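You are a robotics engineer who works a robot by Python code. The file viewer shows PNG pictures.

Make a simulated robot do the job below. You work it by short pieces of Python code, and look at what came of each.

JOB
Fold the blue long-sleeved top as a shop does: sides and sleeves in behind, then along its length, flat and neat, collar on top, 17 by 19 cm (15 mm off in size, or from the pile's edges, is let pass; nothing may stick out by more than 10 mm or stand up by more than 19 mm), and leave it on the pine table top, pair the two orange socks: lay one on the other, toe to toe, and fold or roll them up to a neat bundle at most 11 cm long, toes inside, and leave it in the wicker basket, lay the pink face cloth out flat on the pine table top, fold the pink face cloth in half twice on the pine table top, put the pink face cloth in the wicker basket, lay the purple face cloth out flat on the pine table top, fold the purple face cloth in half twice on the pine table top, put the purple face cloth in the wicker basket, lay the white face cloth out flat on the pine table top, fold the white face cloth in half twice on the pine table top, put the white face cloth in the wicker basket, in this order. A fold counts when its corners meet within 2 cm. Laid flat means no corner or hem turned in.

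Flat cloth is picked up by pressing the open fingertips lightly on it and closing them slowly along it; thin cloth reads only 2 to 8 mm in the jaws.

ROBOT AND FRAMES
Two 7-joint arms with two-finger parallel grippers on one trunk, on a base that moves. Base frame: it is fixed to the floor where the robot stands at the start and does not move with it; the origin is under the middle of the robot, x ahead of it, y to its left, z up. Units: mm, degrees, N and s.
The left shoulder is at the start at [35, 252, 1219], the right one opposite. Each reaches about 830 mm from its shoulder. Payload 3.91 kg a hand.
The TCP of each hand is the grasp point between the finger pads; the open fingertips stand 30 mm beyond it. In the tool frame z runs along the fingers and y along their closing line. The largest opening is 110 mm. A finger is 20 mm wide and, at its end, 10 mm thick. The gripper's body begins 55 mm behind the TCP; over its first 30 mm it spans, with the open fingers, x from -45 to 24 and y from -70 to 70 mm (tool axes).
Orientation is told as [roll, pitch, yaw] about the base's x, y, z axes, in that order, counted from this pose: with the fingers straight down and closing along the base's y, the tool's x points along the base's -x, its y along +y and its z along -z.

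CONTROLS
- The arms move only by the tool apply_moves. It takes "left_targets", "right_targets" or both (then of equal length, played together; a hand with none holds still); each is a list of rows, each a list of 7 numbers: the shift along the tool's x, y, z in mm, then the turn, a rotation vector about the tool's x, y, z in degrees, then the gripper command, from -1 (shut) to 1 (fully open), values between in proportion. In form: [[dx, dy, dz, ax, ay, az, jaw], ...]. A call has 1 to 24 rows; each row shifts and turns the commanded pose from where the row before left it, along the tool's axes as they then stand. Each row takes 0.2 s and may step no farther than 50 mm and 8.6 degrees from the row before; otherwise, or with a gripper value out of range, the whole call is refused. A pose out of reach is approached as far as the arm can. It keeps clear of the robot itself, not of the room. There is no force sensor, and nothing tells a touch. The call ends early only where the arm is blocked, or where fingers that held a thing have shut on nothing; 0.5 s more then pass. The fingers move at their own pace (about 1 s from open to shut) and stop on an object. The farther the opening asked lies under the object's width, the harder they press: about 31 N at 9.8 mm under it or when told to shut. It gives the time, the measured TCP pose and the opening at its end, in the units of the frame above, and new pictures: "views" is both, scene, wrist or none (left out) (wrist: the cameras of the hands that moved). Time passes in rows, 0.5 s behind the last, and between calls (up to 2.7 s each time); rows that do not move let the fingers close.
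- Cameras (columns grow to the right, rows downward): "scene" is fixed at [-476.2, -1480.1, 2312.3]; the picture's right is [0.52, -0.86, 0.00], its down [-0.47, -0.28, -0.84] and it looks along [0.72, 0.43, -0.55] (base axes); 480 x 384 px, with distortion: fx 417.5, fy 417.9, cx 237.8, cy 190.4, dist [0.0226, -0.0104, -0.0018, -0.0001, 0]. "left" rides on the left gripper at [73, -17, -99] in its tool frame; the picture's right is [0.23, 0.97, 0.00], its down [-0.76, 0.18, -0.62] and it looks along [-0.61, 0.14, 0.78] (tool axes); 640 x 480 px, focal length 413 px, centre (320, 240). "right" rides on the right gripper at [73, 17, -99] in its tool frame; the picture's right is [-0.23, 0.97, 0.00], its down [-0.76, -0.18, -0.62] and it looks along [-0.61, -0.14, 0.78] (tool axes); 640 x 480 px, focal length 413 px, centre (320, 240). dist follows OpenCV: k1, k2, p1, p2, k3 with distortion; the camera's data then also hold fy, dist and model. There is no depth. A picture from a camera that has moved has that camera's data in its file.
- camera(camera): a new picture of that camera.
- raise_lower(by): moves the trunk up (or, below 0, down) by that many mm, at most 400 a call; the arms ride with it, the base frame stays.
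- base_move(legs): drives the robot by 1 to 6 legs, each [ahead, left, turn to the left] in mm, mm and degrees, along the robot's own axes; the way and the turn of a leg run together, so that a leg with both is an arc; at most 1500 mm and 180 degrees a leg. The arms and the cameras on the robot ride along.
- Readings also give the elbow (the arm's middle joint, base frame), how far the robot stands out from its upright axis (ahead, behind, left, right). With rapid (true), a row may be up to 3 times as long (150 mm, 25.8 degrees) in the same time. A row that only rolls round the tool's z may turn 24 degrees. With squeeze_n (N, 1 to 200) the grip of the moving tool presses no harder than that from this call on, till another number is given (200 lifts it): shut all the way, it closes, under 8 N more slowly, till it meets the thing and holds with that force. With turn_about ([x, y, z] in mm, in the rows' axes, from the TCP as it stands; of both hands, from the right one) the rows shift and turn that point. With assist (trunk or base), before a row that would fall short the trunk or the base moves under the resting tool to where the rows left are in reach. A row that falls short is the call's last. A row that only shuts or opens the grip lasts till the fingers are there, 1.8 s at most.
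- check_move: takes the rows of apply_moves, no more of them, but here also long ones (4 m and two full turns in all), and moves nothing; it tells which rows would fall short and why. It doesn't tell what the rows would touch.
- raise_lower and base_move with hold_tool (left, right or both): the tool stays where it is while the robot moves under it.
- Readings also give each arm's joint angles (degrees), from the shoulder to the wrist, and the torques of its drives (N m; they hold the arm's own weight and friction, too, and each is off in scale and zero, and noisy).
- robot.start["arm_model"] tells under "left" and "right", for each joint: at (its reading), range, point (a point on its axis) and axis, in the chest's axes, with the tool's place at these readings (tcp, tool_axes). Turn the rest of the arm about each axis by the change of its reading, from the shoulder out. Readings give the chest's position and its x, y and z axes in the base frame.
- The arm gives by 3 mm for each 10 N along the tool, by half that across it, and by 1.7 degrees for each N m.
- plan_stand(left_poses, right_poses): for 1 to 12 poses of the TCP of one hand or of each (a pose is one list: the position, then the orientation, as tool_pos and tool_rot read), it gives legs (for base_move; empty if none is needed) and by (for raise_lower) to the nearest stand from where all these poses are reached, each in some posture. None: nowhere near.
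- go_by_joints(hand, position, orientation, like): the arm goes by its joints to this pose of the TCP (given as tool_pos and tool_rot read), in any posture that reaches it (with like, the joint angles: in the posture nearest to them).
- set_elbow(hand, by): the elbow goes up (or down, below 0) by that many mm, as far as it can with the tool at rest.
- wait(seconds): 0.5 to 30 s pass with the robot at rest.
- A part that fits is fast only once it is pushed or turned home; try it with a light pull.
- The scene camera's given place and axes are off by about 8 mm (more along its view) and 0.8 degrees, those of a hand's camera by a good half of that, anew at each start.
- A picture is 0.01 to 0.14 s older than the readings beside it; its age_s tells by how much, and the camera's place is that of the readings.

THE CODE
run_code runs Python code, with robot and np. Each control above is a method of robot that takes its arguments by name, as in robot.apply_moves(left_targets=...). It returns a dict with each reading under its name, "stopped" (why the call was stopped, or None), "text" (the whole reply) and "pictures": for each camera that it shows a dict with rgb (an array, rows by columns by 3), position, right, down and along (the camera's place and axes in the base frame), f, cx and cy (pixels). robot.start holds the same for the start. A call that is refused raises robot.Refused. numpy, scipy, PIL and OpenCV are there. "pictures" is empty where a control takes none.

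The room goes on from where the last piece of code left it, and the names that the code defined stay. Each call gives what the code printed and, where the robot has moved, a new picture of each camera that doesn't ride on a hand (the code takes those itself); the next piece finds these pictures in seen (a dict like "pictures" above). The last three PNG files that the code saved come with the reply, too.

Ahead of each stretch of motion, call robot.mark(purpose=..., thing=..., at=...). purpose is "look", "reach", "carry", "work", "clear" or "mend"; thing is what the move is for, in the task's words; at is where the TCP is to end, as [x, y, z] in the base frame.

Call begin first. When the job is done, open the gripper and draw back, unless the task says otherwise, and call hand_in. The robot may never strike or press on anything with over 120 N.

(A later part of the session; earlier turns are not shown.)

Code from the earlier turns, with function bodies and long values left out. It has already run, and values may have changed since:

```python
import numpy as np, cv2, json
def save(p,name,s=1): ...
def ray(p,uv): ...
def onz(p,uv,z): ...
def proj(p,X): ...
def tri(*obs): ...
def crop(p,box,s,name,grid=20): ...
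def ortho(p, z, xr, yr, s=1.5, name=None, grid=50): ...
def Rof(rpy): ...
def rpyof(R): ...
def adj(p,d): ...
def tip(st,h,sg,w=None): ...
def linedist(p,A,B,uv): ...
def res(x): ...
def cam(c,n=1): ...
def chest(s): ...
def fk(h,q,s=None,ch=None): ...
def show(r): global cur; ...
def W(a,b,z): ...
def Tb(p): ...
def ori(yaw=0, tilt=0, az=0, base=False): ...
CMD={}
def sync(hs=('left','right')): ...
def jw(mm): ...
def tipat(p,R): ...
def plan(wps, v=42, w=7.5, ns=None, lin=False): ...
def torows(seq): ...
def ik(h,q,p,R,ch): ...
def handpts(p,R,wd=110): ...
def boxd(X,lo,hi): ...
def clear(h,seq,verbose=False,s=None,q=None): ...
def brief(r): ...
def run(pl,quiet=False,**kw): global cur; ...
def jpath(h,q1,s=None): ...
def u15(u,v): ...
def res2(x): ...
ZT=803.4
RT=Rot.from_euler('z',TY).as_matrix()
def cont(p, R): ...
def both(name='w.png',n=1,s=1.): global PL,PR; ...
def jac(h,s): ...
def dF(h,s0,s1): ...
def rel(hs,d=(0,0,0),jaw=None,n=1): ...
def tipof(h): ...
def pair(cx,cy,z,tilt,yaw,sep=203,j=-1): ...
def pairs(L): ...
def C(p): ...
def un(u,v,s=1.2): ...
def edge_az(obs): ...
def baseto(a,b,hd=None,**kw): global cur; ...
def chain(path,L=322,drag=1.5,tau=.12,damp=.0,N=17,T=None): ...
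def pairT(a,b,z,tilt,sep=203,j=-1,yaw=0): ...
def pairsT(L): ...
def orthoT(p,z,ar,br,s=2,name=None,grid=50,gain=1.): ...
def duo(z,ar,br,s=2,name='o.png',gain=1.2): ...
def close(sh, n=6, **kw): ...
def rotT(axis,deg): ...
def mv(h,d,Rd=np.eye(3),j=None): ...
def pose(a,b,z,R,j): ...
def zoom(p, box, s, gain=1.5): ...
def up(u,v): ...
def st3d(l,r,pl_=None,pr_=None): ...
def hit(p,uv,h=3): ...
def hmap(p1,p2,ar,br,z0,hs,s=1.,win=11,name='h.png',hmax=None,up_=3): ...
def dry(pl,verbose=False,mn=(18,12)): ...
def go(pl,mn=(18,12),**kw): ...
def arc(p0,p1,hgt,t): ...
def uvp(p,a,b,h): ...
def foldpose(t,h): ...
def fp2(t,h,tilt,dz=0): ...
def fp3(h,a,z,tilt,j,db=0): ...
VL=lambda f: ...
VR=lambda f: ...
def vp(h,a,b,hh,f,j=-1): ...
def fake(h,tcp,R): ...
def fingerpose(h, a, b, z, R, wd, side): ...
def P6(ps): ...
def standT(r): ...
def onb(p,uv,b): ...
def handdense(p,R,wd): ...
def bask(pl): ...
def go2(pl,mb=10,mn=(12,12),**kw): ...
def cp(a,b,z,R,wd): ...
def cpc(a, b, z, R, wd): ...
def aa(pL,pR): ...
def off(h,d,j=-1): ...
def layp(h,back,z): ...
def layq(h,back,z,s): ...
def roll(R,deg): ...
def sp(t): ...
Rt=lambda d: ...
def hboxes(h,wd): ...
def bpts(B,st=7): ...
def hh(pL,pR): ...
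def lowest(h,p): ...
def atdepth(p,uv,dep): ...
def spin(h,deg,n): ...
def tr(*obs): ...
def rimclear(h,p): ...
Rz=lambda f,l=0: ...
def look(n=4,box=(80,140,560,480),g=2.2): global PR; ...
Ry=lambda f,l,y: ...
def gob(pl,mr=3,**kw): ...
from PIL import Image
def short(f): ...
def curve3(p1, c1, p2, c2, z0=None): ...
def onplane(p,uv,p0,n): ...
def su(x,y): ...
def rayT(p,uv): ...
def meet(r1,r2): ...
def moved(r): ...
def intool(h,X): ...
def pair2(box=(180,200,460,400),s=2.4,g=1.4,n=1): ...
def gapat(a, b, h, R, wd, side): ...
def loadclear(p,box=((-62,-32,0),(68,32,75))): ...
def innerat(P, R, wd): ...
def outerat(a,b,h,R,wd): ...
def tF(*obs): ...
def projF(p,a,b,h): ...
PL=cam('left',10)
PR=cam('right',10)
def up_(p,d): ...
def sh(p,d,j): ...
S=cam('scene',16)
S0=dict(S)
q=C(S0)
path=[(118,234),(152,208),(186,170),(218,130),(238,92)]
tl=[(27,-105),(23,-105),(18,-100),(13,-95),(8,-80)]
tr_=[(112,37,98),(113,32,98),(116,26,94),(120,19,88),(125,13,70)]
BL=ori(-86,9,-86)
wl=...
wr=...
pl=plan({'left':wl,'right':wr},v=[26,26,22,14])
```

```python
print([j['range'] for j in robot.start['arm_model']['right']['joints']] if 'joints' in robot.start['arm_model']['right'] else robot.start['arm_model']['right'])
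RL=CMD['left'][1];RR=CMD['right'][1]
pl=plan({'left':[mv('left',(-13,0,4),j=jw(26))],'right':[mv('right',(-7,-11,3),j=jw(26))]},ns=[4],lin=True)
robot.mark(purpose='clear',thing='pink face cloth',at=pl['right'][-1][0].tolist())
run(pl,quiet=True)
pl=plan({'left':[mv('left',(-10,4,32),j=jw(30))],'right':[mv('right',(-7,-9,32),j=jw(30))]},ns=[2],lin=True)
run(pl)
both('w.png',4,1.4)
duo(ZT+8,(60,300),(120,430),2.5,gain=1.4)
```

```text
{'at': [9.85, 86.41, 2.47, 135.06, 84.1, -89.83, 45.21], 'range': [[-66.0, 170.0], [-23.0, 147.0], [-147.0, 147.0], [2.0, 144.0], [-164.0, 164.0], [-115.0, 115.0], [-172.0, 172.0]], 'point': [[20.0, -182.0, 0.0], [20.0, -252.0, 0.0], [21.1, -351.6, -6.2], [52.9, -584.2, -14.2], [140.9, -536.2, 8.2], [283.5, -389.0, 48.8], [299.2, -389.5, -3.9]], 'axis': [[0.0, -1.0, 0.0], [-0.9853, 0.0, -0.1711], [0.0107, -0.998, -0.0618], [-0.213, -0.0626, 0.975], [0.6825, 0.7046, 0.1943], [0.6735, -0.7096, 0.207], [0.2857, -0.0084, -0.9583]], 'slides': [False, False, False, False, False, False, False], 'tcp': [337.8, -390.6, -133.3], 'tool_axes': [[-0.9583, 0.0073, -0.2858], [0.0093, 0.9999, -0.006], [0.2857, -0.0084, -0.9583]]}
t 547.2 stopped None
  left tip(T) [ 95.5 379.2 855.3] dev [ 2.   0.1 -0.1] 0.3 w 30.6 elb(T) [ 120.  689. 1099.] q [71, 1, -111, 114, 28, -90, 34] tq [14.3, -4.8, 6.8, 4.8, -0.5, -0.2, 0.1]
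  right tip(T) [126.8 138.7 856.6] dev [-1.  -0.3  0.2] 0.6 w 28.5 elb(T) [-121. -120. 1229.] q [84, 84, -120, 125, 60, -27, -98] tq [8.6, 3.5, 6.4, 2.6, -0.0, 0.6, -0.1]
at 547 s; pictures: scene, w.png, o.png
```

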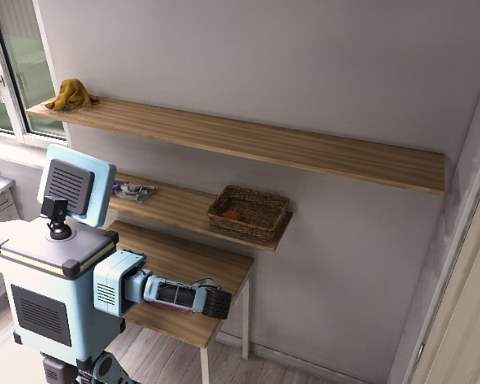

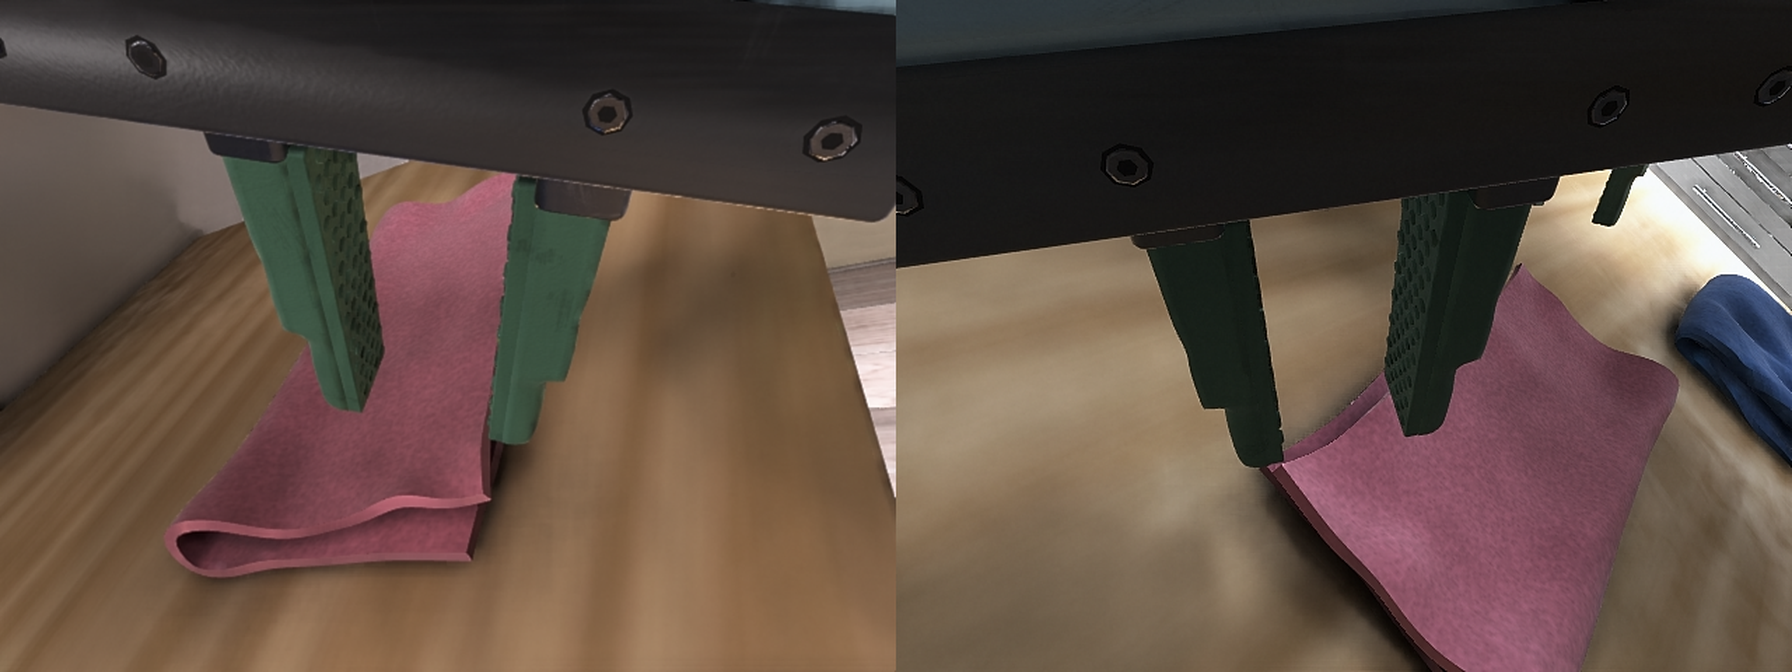

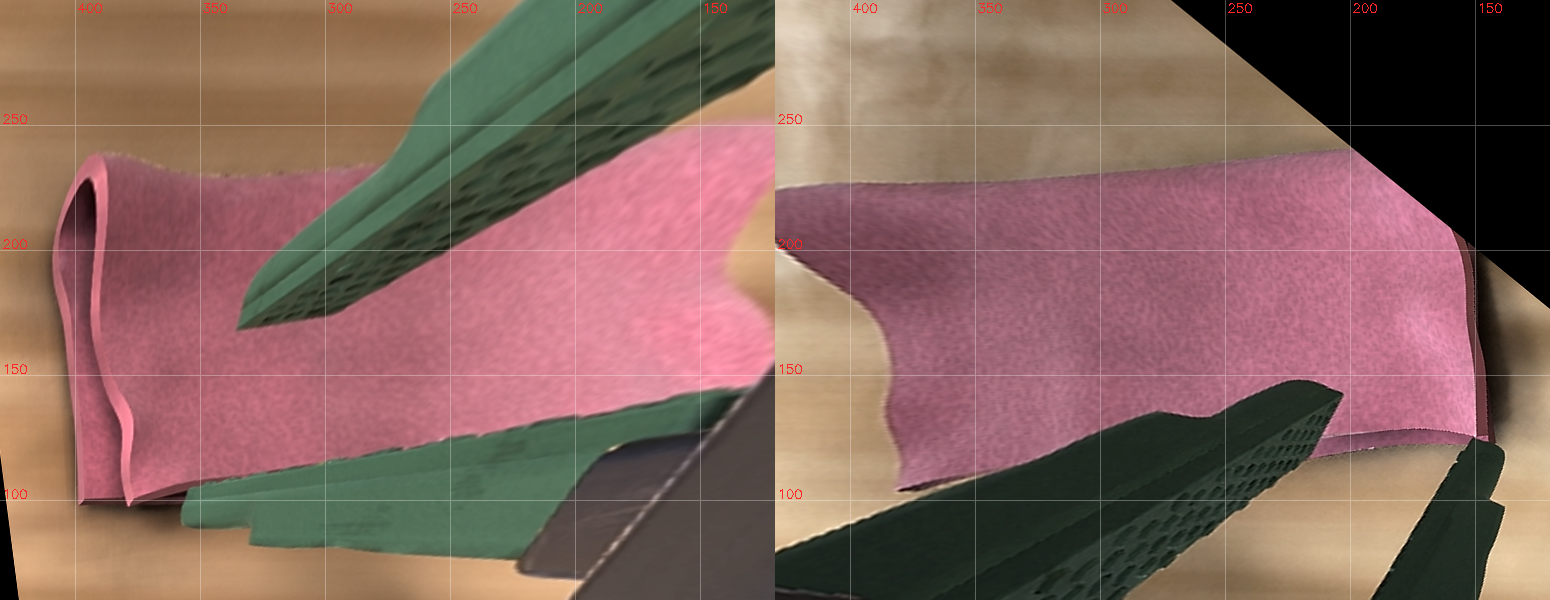

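```python
print(st3d((350,354.3),(446.4,188.6)),hit(PL,[(471/1.4,555/1.4)],4))
RF=ori(185,6.5,275)
g=cpc(146,390,ZT-0.5,RF,42)
wr=[pose(134,230,ZT+78,ori(162,16,55),jw(36)),up_(g,(0,-8,40)),g]
wl=[pose(100,470,ZT+95,ori(-88,26,-55),jw(32)),pose(108,560,ZT+120,ori(-90,28,-88),jw(32)),pose(110,575,ZT+122,ori(-90,28,-90),jw(32))]
pl=plan({'left':wl,'right':wr},v=[40,42,16])
print(min(hh(a,b) for a,b in zip(pl['left'],pl['right'])))
robot.mark(purpose='reach',thing='pink face cloth',at=g[0].tolist())
go(pl,mn=(12,12))
both('w.png',4,1.4)
```

```text
(array([101.9, 377.4,   7.4]), 3.2) [[101.1 394.8]]
90
left min clear shelf/upper/table/wall [127. 370.  89. 415.] ikerr 0.2 q_end [  89.   54. -109.  132.   73.  -47.  -11.] elb [ 333.  177. 1213.]
right min clear shelf/upper/table/wall [112. 333.  79. 356.] ikerr 0.2 q_end [  84.   16. -117.  103.   68.  -71.  -90.] elb [ 552. -623. 1168.]
rows 10 room 79 arm-arm 171.0 93.0 at 8 | every row is in reach | OK
t 549.7 stopped None
  left tip(T) [111.2 575.  925.1] dev [ 1.   0.  -0.3] 0.3 w 30.6 elb(T) [  42.  963. 1215.] q [89, 54, -110, 132, 73, -46, -10] tq [14.3, -0.3, 6.5, 3.2, 0.1, 0.3, 0.1]
  right tip(T) [145.6 389.  806.8] dev [-0.2 -1.   0.6] 0.5 w 40.5 elb(T) [ 142.  142. 1172.] q [85, 16, -118, 103, 69, -70, -90] tq [16.9, 0.5, 6.9, 2.6, 0.0, 0.0, 0.1]
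at 550 s; pictures: scene, w.png
```

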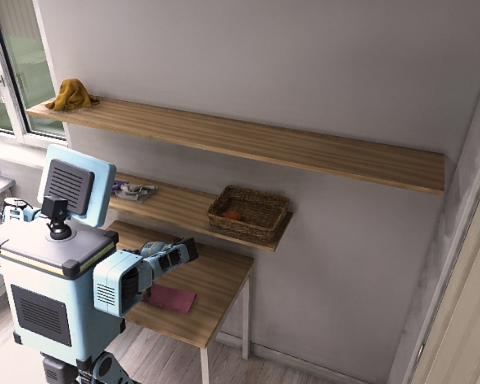

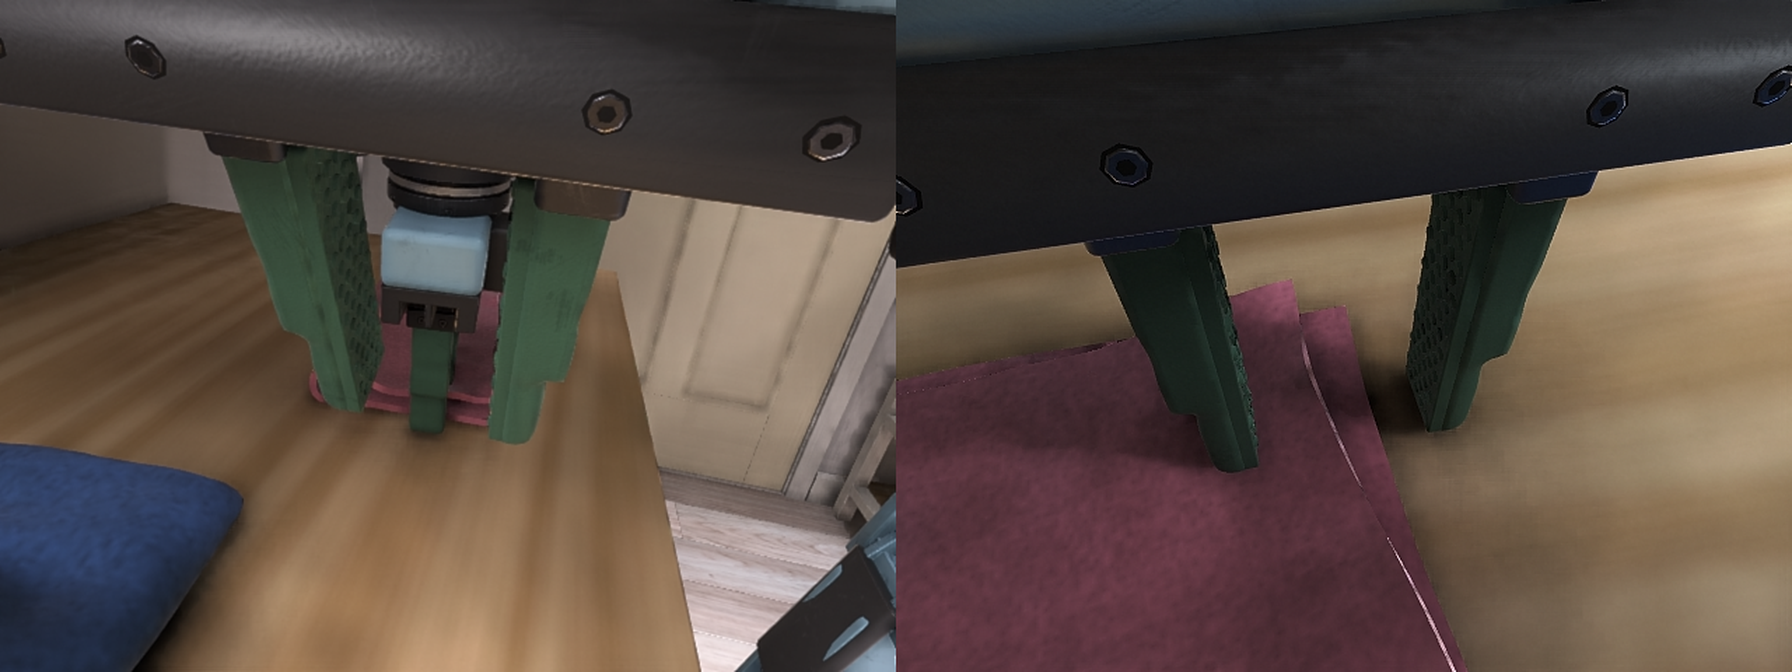

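```python
p0=CMD['right']
pl=plan({'right':[sh(p0,(0,-1.5,-1.2),jw(38)),sh(p0,(1.5,-17.5,-3.0),-1),sh(p0,(1.5,-17.5,-3.0),-1)]},ns=[1,7,1],lin=True)
robot.mark(purpose='reach',thing='pink face cloth',at=pl['right'][-1][0].tolist())
run(pl)
pair2((200,180,440,400),3.3,1.8,4)
```

```text
t 551.6 stopped None
  left tip(T) [111.  575.1 924.9] dev [ 0.8  0.1 -0.5] 0.3 w 30.6 elb(T) [  42.  963. 1215.] q [89, 54, -110, 132, 73, -46, -10] tq [13.9, 0.4, 6.3, 3.6, 0.0, 0.4, 0.1]
  right tip(T) [147.3 373.3 806. ] dev [-0.1  0.8  2.8] 0.2 w 7.8 elb(T) [ 140.  128. 1174.] q [85, 18, -118, 105, 68, -69, -90] tq [15.5, 2.4, 4.1, 1.4, -0.2, -0.4, -0.1]
at 552 s; pictures: scene, x.png
```

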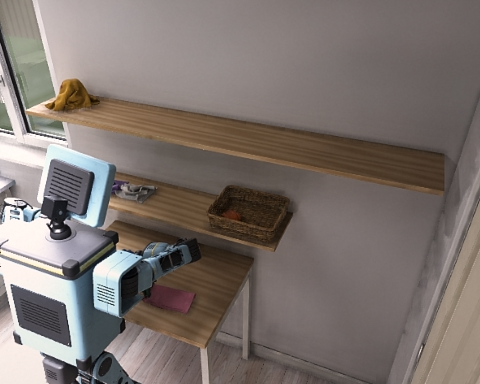

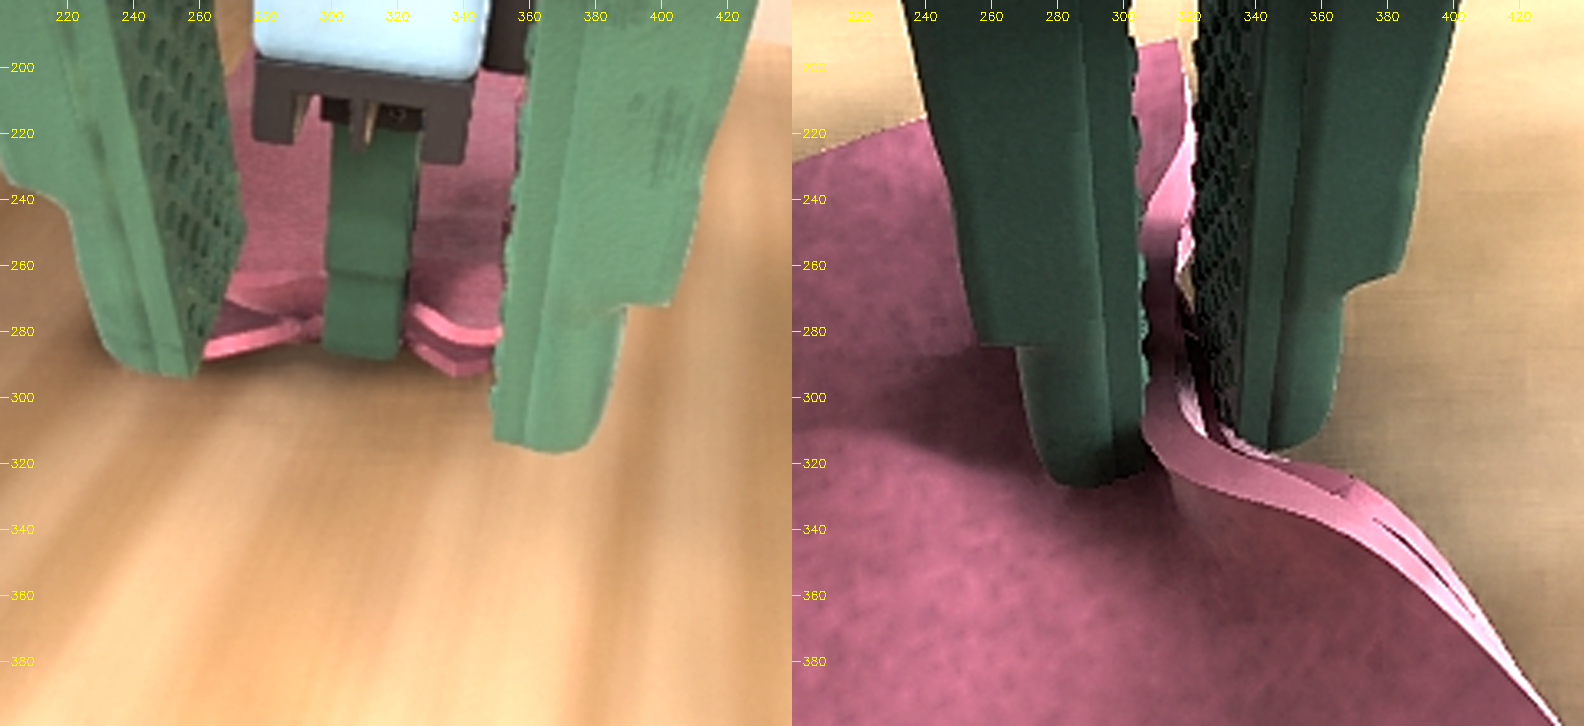

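```python
def RF2(t): return ori(185,t,95)
wr=[pose(149,362,ZT+35,RF2(-2),-1),pose(153,324,ZT+76,RF2(5),-1),pose(158,272,ZT+94,RF2(12),-1)]
pl=plan({'right':wr},v=26)
robot.mark(purpose='work',thing='pink face cloth',at=pose(167,158,ZT+26,RF2(28),-1)[0].tolist())
go(pl,mn=(12,12))
both('w.png',4,1.4)
S=cam('scene',10);S['rgb']=np.clip(S['rgb']*1.6,0,255).astype(np.uint8);crop(S,(135,255,215,325),12,'s.png')
```

```text
right min clear shelf/upper/table/wall [101. 327.  76. 340.] ikerr 0.0 q_end [  95.   52. -115.  121.   79.  -57. -114.] elb [ 491. -810. 1234.]
rows 6 room 101 arm-arm 110.0 125.0 at 0 | every row is in reach | OK
t 553.2 stopped None
  left tip(T) [111.1 574.7 925.1] dev [ 1.  -0.3 -0.3] 0.3 w 30.6 elb(T) [  42.  963. 1216.] q [89, 54, -110, 132, 73, -46, -10] tq [14.0, -0.2, 6.4, 3.5, -0.0, 0.3, 0.1]
  right tip(T) [157.7 270.5 897.5] dev [-0.2 -1.5  0.1] 0.3 w 4.5 elb(T) [  52.  -36. 1234.] q [95, 52, -114, 121, 79, -57, -115] tq [16.2, 1.2, 7.3, 2.3, 0.1, 0.1, 0.0]
at 553 s; pictures: scene, w.png, s.png
```

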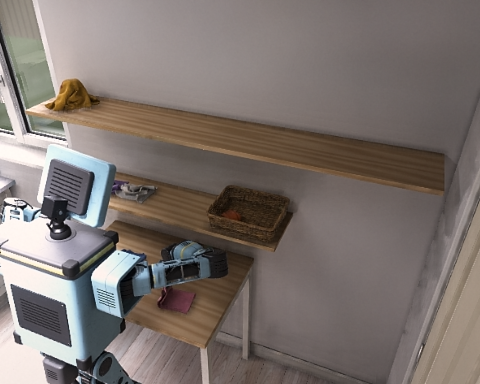

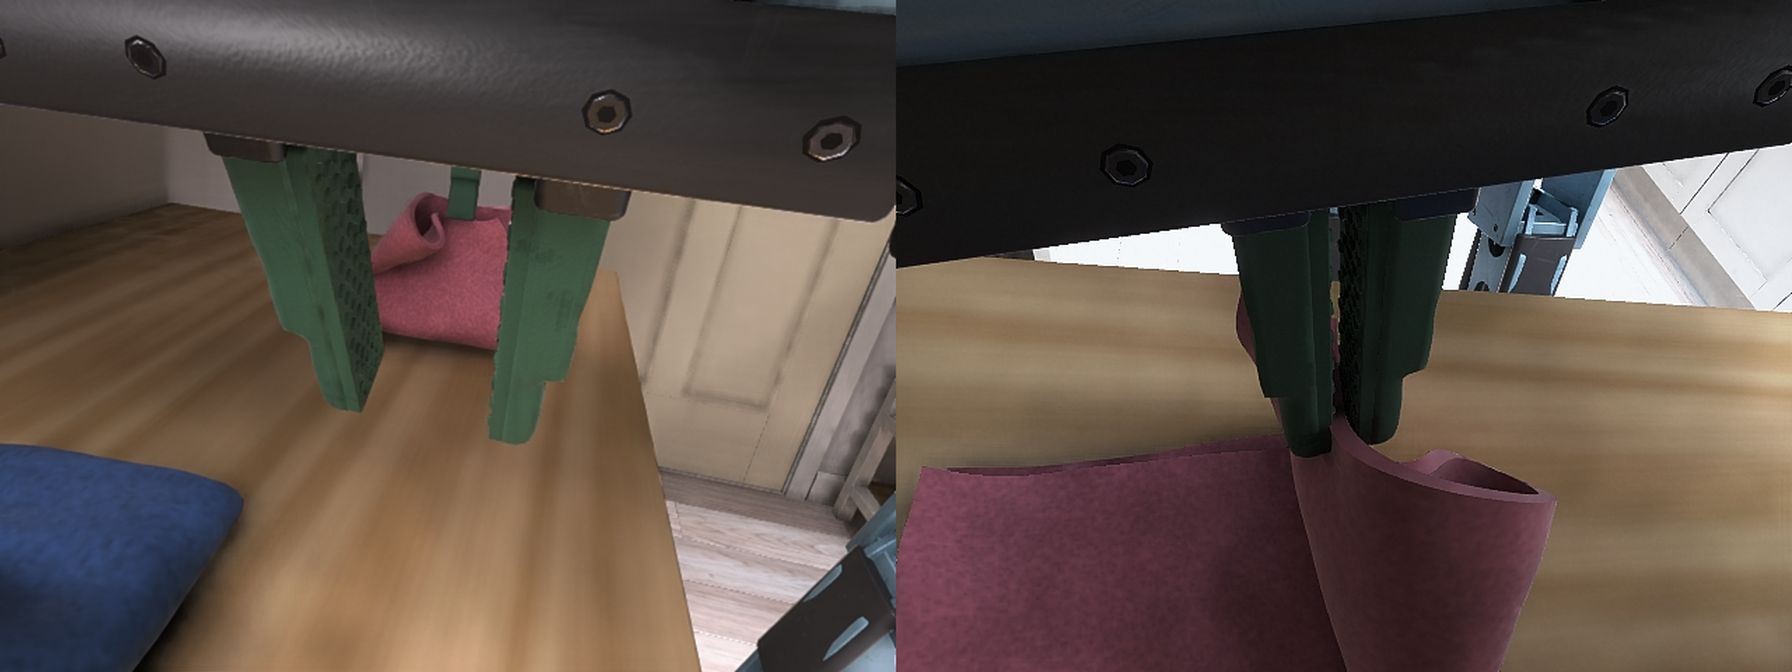

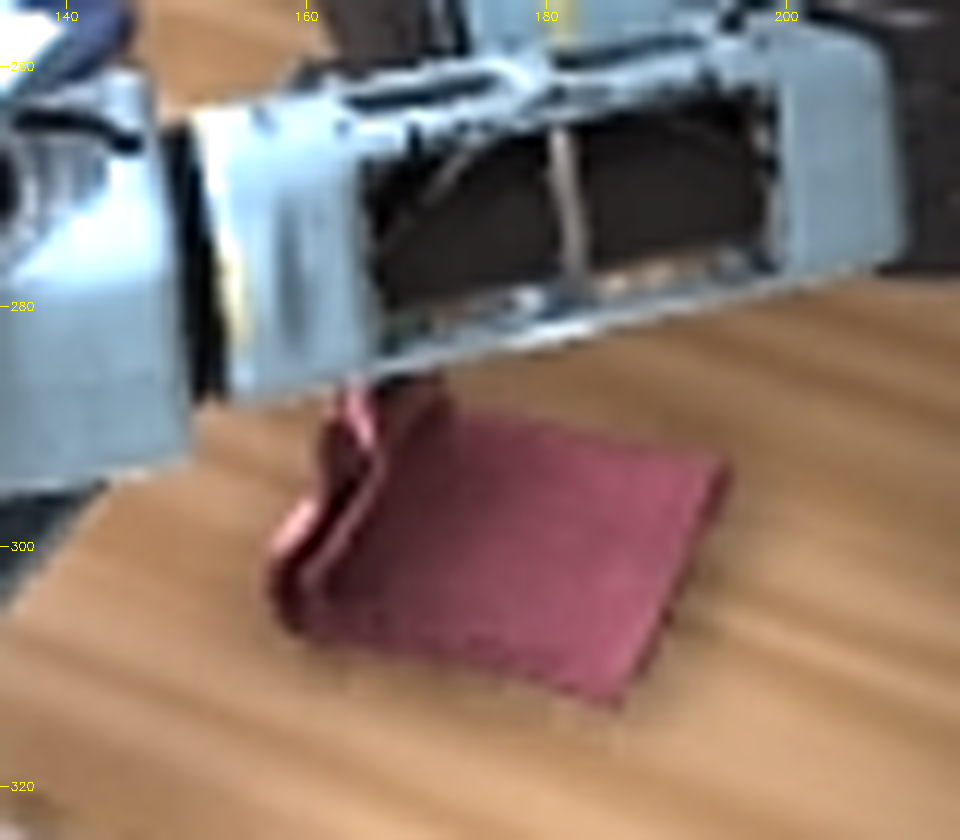

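```python
wr=[pose(162,215,ZT+79,ori(181,19,95),-1),pose(165,180,ZT+52,ori(179,25,95),-1),pose(166.5,164,ZT+35,ori(181,28,95),-1)]
pl=plan({'right':wr},v=[26,22,16])
go(pl,mn=(12,12))
both('w.png',4,1.4)
S=cam('scene',10);S['rgb']=np.clip(S['rgb']*1.6,0,255).astype(np.uint8);crop(S,(135,255,215,325),12,'s.png')
Image.fromarray(zoom(PL,(260,150,380,260),8,1.5)).save('z1.png')
```

```text
right min clear shelf/upper/table/wall [100. 349.  76. 330.] ikerr 0.0 q_end [  83.   67. -113.  104.  106.  -43. -160.] elb [ 418. -875. 1209.]
rows 7 room 76 arm-arm 252.0 280.0 at 0 | every row is in reach | OK
t 555.3 stopped None
  left tip(T) [111.3 574.8 925.2] dev [ 1.2 -0.2 -0.2] 0.3 w 30.6 elb(T) [  42.  963. 1216.] q [89, 54, -110, 132, 73, -46, -10] tq [13.8, -0.2, 6.4, 3.4, 0.0, 0.4, 0.1]
  right tip(T) [165.7 162.1 839. ] dev [-0.8 -1.8  0.6] 0.6 w 4.5 elb(T) [ -29.  -90. 1209.] q [83, 68, -113, 104, 106, -44, -159] tq [14.1, 4.3, 7.0, 1.9, 0.2, 0.2, 0.0]
at 555 s; pictures: scene, w.png, s.png, z1.png
```

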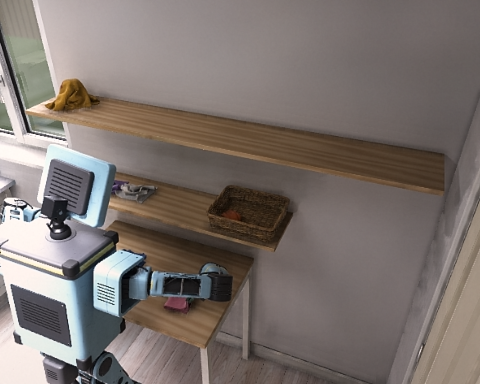

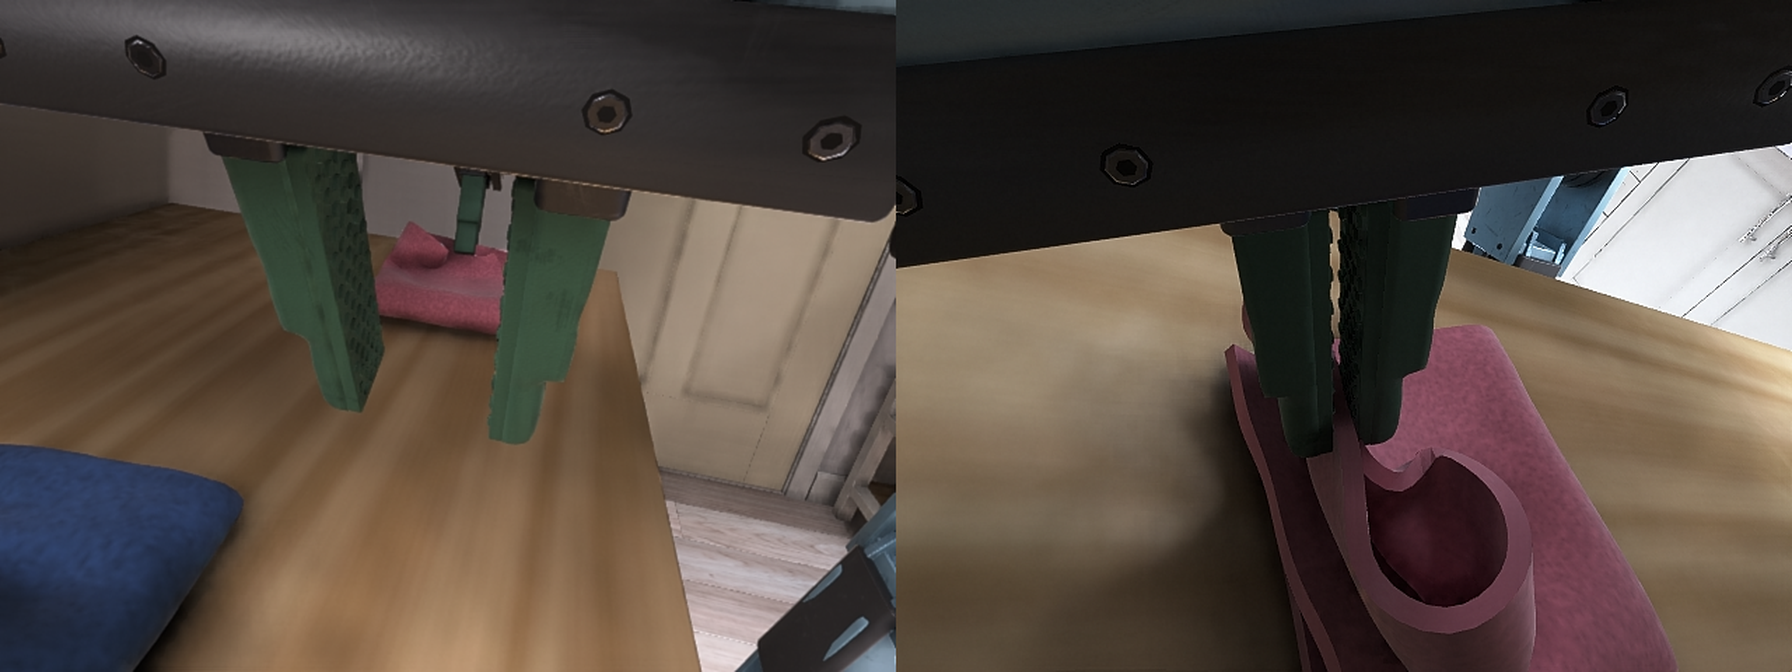

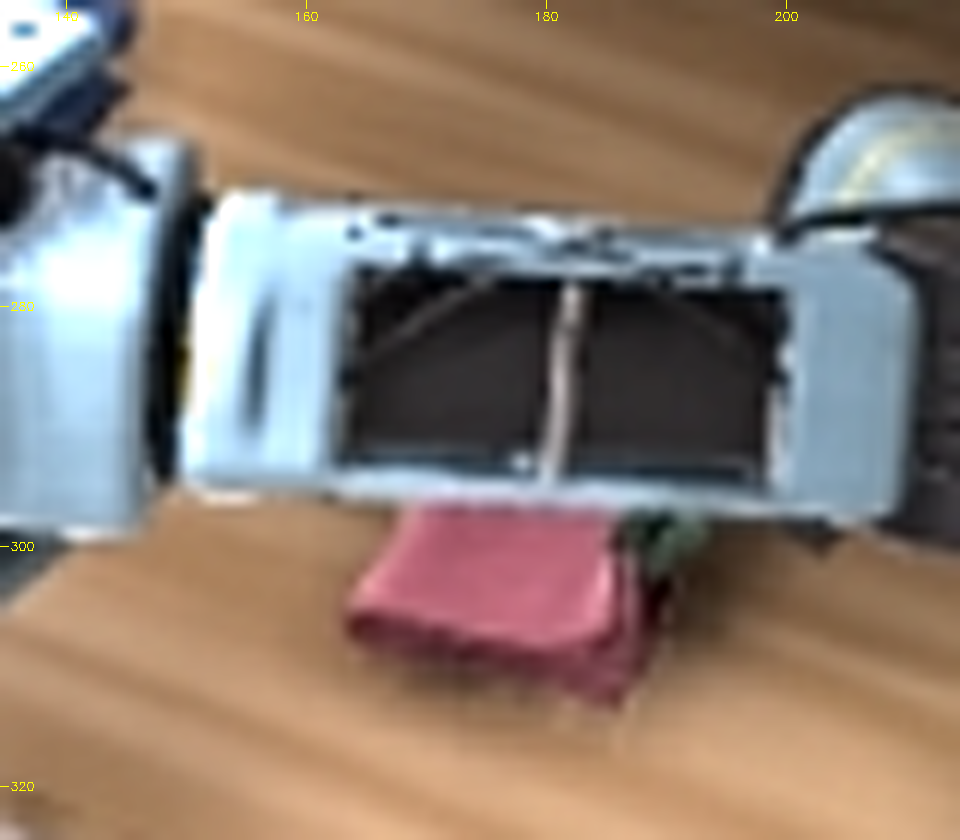

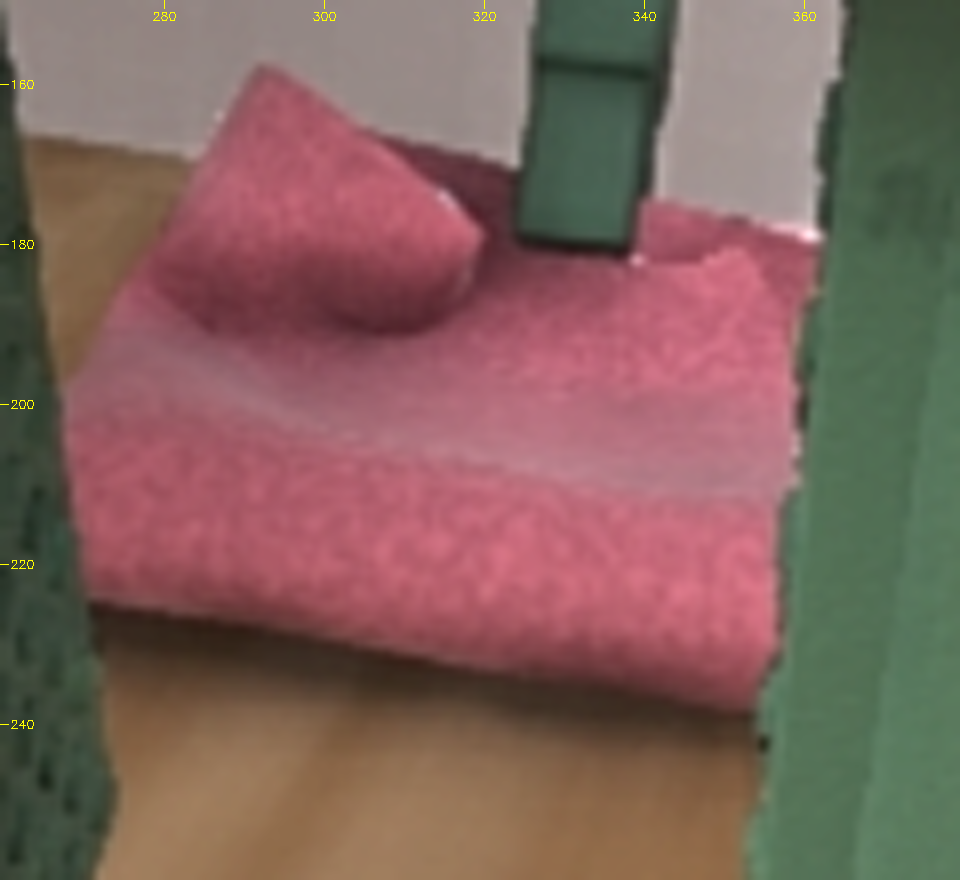

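```python
print(hit(PR,[(239,248)],4),hit(PR,[(245,252)],10))
wr=[pose(167,160,ZT+25,ori(172,42,88),-1)]
pl=plan({'right':wr},v=10,w=5)
go(pl,mn=(12,12))
both('w.png',4,1.4)
Image.fromarray(zoom(PL,(260,150,380,260),8,1.5)).save('z1.png')
```

```text
[[118.7 151.1]] [[126.2 151.1]]
right min clear shelf/upper/table/wall [119. 423.  40. 330.] ikerr 0.3 q_end [  43.   69.  -69.   97.  116.  -49. -172.] elb [ 365. -888. 1147.]
rows 4 room 40 arm-arm 382.0 384.0 at 0 | every row is in reach | OK
t 556.7 stopped None
  left tip(T) [111.3 574.8 925.3] dev [ 1.2 -0.2 -0.1] 0.3 w 30.6 elb(T) [  42.  963. 1216.] q [89, 54, -110, 132, 73, -46, -11] tq [13.6, 0.2, 6.3, 3.3, 0.1, 0.5, 0.1]
  right tip(T) [165.8 158.3 828.5] dev [-1.1 -1.6  0.2] 0.5 w 4.5 elb(T) [ -80.  -95. 1153.] q [46, 70, -73, 97, 118, -48, -172] tq [11.9, 10.2, 7.1, 2.3, 0.4, 0.0, 0.0]
at 558 s; pictures: scene, w.png, z1.png
```

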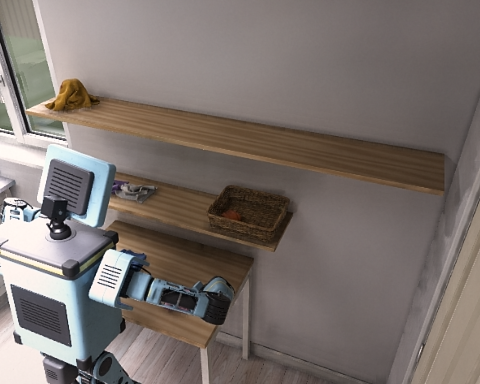

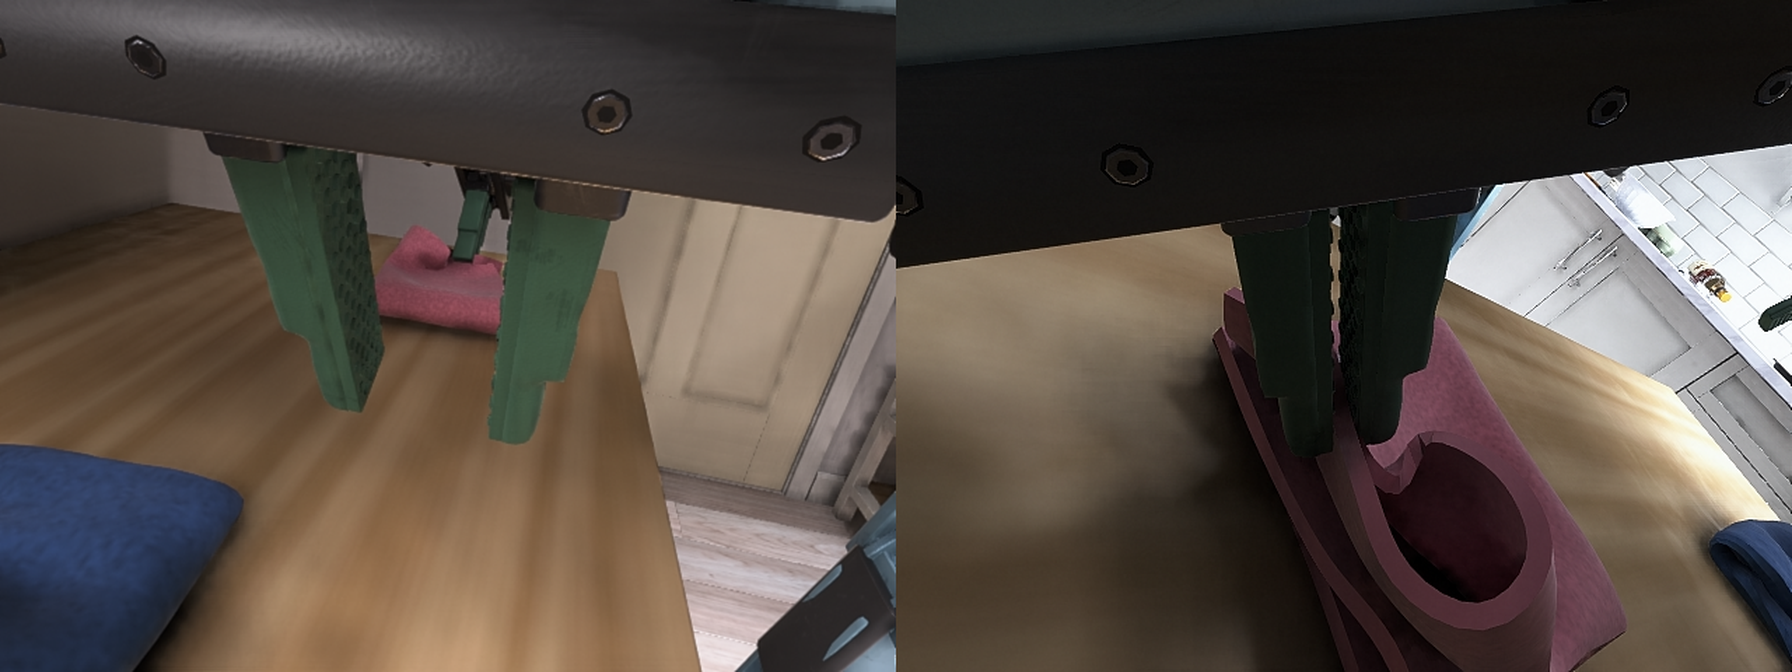

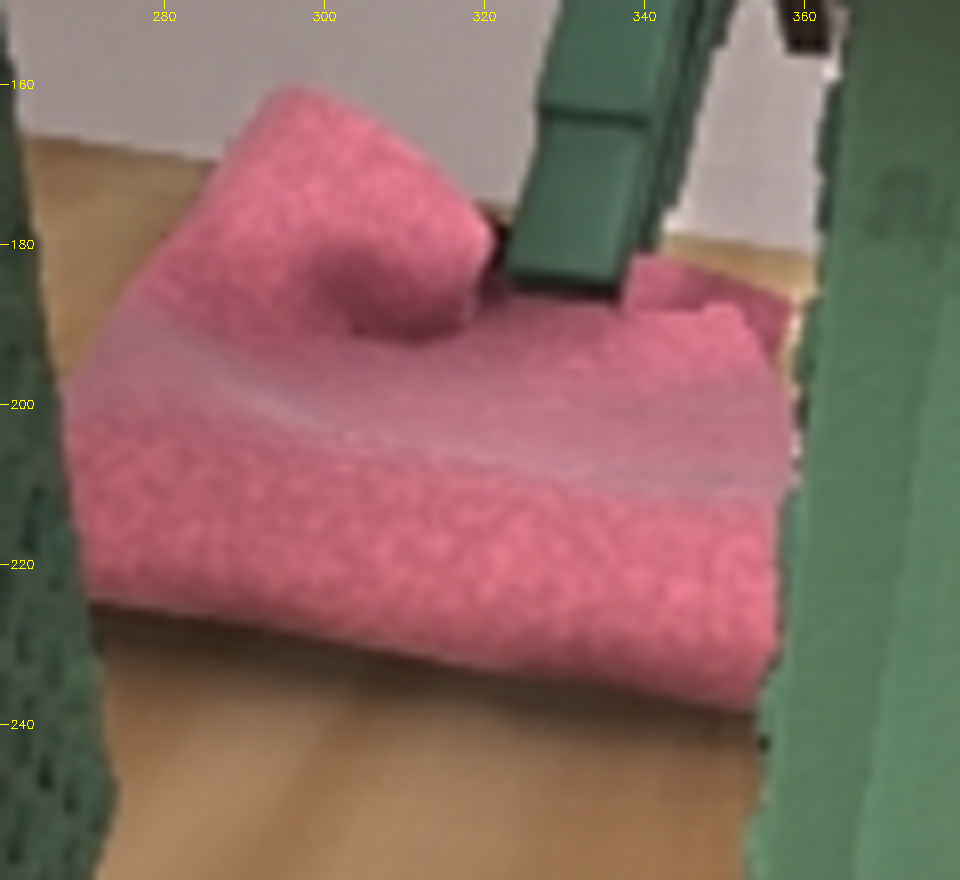

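```python
w1=mv('right',(0,-9,-2),j=jw(28))
robot.mark(purpose='clear',thing='pink face cloth',at=w1[0].tolist())
run(plan({'right':[w1]},ns=[4],lin=True),quiet=True)
wr=[pose(163,122,ZT+48,ori(166,38,88),jw(34)),pose(150,130,ZT+85,ori(135,22,80),jw(45))]
pl=plan({'right':wr},v=25)
go(pl,mn=(12,12))
both('w.png',4,1.4)
S=cam('scene',10);S['rgb']=np.clip(S['rgb']*1.6,0,255).astype(np.uint8);crop(S,(135,255,215,325),12,'s.png')
```

```text
right min clear shelf/upper/table/wall [131. 436.  38. 337.] ikerr 0.3 q_end [  56.   79.  -75.  117.   88.  -55. -103.] elb [ 349. -910. 1203.]
rows 7 room 57 arm-arm 384.0 384.0 at 0 | every row is in reach | OK
t 561.2 stopped None
  left tip(T) [111.3 574.7 925.1] dev [ 1.2 -0.3 -0.3] 0.3 w 30.6 elb(T) [  42.  963. 1216.] q [89, 54, -110, 132, 73, -46, -10] tq [14.0, 0.5, 6.3, 3.6, 0.0, 0.4, 0.1]
  right tip(T) [149.9 128.4 888.6] dev [-0.1 -1.5  0.3] 0.3 w 45.3 elb(T) [-108. -113. 1194.] q [45, 79, -62, 117, 87, -57, -103] tq [10.2, 11.2, 7.5, 2.2, 0.3, 0.3, -0.0]
at 561 s; pictures: scene, w.png, s.png
```

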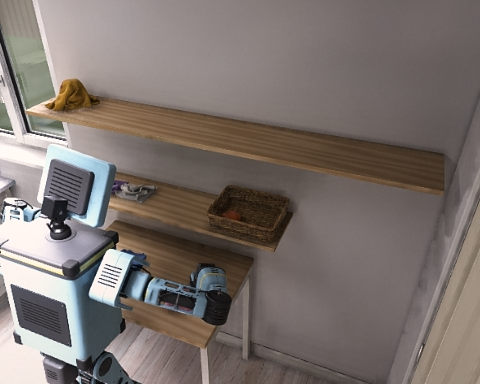

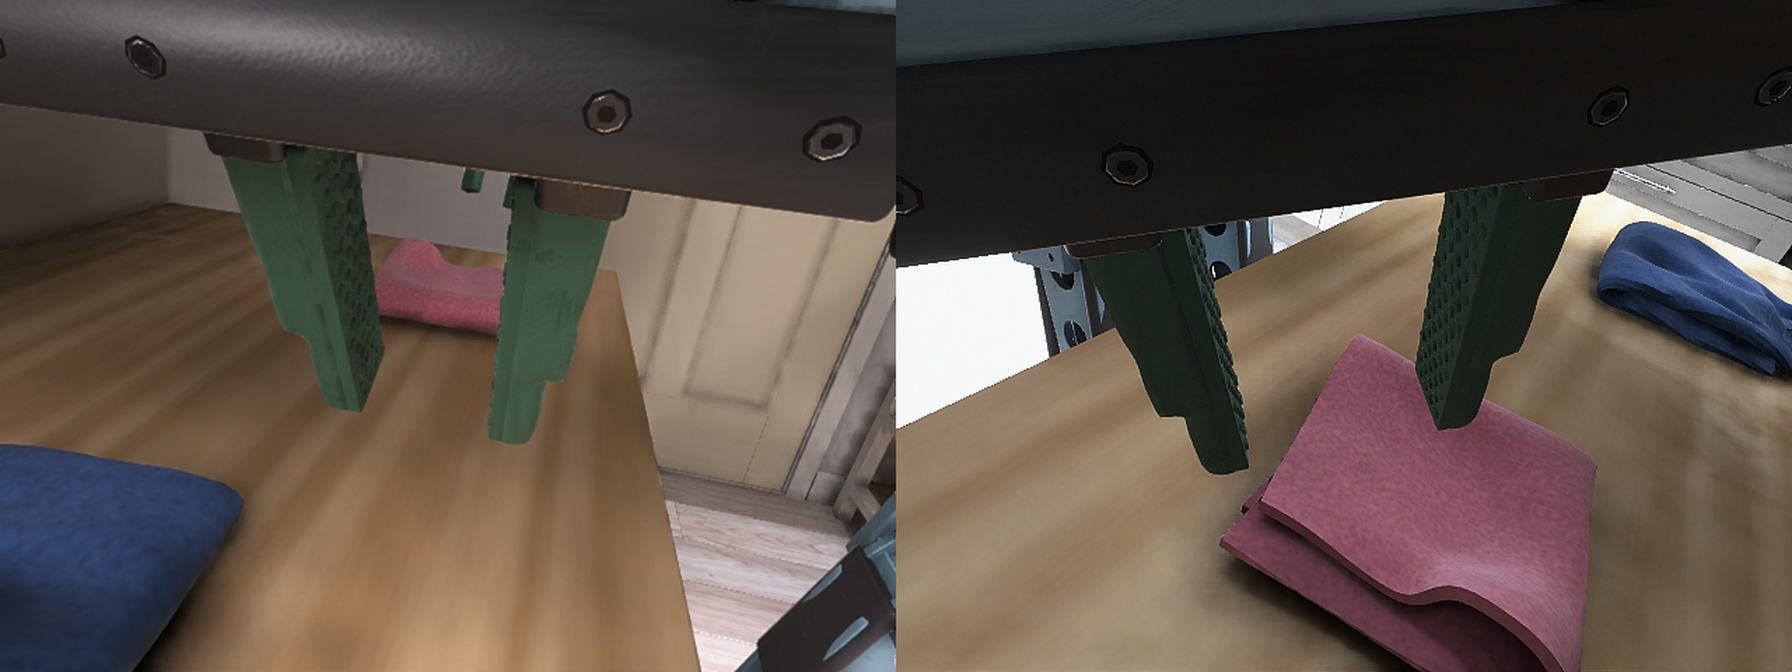

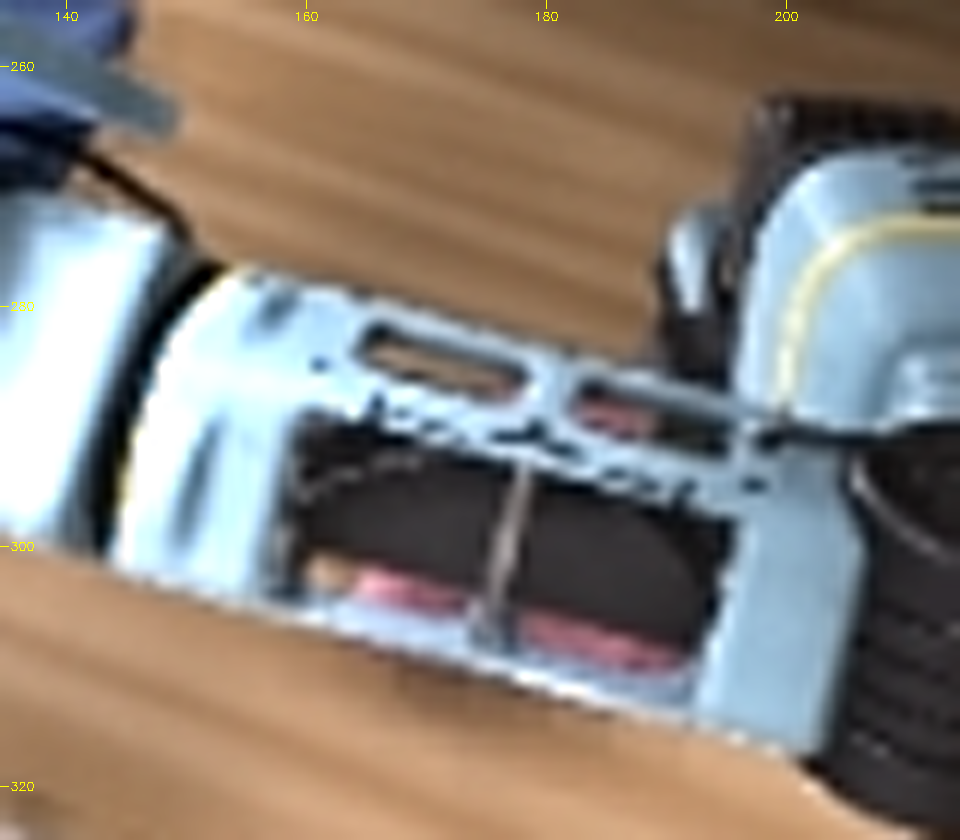

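```python
PR1=cam('right',8);PR1['cam']='right'
Image.fromarray(zoom(PR1,(200,220,520,480),3.6,1.6)).save('z1.png')
for h in (4,10,16,22,28): print(h,hit(PR1,[(260,358.6),(231.4,387),(247,364),(331,240),(500,328)],h).tolist())
for lean,az in [(55,0),(55,12),(48,0),(48,15)]:
    Rg=ori(90+az,lean,az)
    wr=[pose(150,185,ZT+65,ori(105,25,20),jw(20)),pose(165,203,ZT+25,ori(95,35,5),jw(10)),pose(20,200,ZT+25,ori(90+az,42,az),jw(10)),pose(-35,200,ZT+10,Rg,jw(45)),pose(-10,200,ZT+5,Rg,jw(45))]
    print(lean,az);dry(plan({'right':wr}),mn=(12,12))
```

```text
4 [[125.7, 154.1], [125.3, 131.4], [122.6, 146.9], [99.6, 282.5], [237.7, 288.7]]
10 [[127.7, 149.8], [127.3, 127.8], [124.7, 142.8], [102.5, 273.9], [236.0, 279.9]]
16 [[129.6, 145.4], [129.3, 124.2], [126.8, 138.7], [105.3, 265.3], [234.2, 271.1]]
22 [[131.6, 141.1], [131.2, 120.6], [128.9, 134.6], [108.2, 256.6], [232.4, 262.2]]
28 [[133.6, 136.7], [133.2, 117.0], [131.0, 130.5], [111.0, 248.0], [230.7, 253.4]]
55 0
right min clear shelf/upper/table/wall [132. 439.  49. 370.] ikerr 0.0 q_end [ -5.  62. -78. 130. -61. -74.  16.] elb [ 237. -885. 1079.]
rows 14 room 49 arm-arm 384.0 319.0 at 9 | every row is in reach | OK
55 12
right min clear shelf/upper/table/wall [132. 439.  49. 370.] ikerr 0.2 q_end [ -6.  68. -77. 130. -65. -62.  17.] elb [ 246. -902. 1110.]
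rows 14 room 49 arm-arm 384.0 319.0 at 8 | every row is in reach | OK
48 0
right min clear shelf/upper/table/wall [132. 439.  49. 370.] ikerr 0.0 q_end [ -3.  64. -78. 135. -50. -73.  11.] elb [ 246. -889. 1087.]
rows 14 room 49 arm-arm 384.0 319.0 at 9 | every row is in reach | OK
48 15
right min clear shelf/upper/table/wall [132. 439.  47. 370.] ikerr 0.0 q_end [ -3.  72. -76. 134. -54. -57.  10.] elb [ 257. -908. 1126.]
rows 14 room 47 arm-arm 384.0 319.0 at 9 | every row is in reach | OK
at 561 s; pictures: scene, z1.png
```

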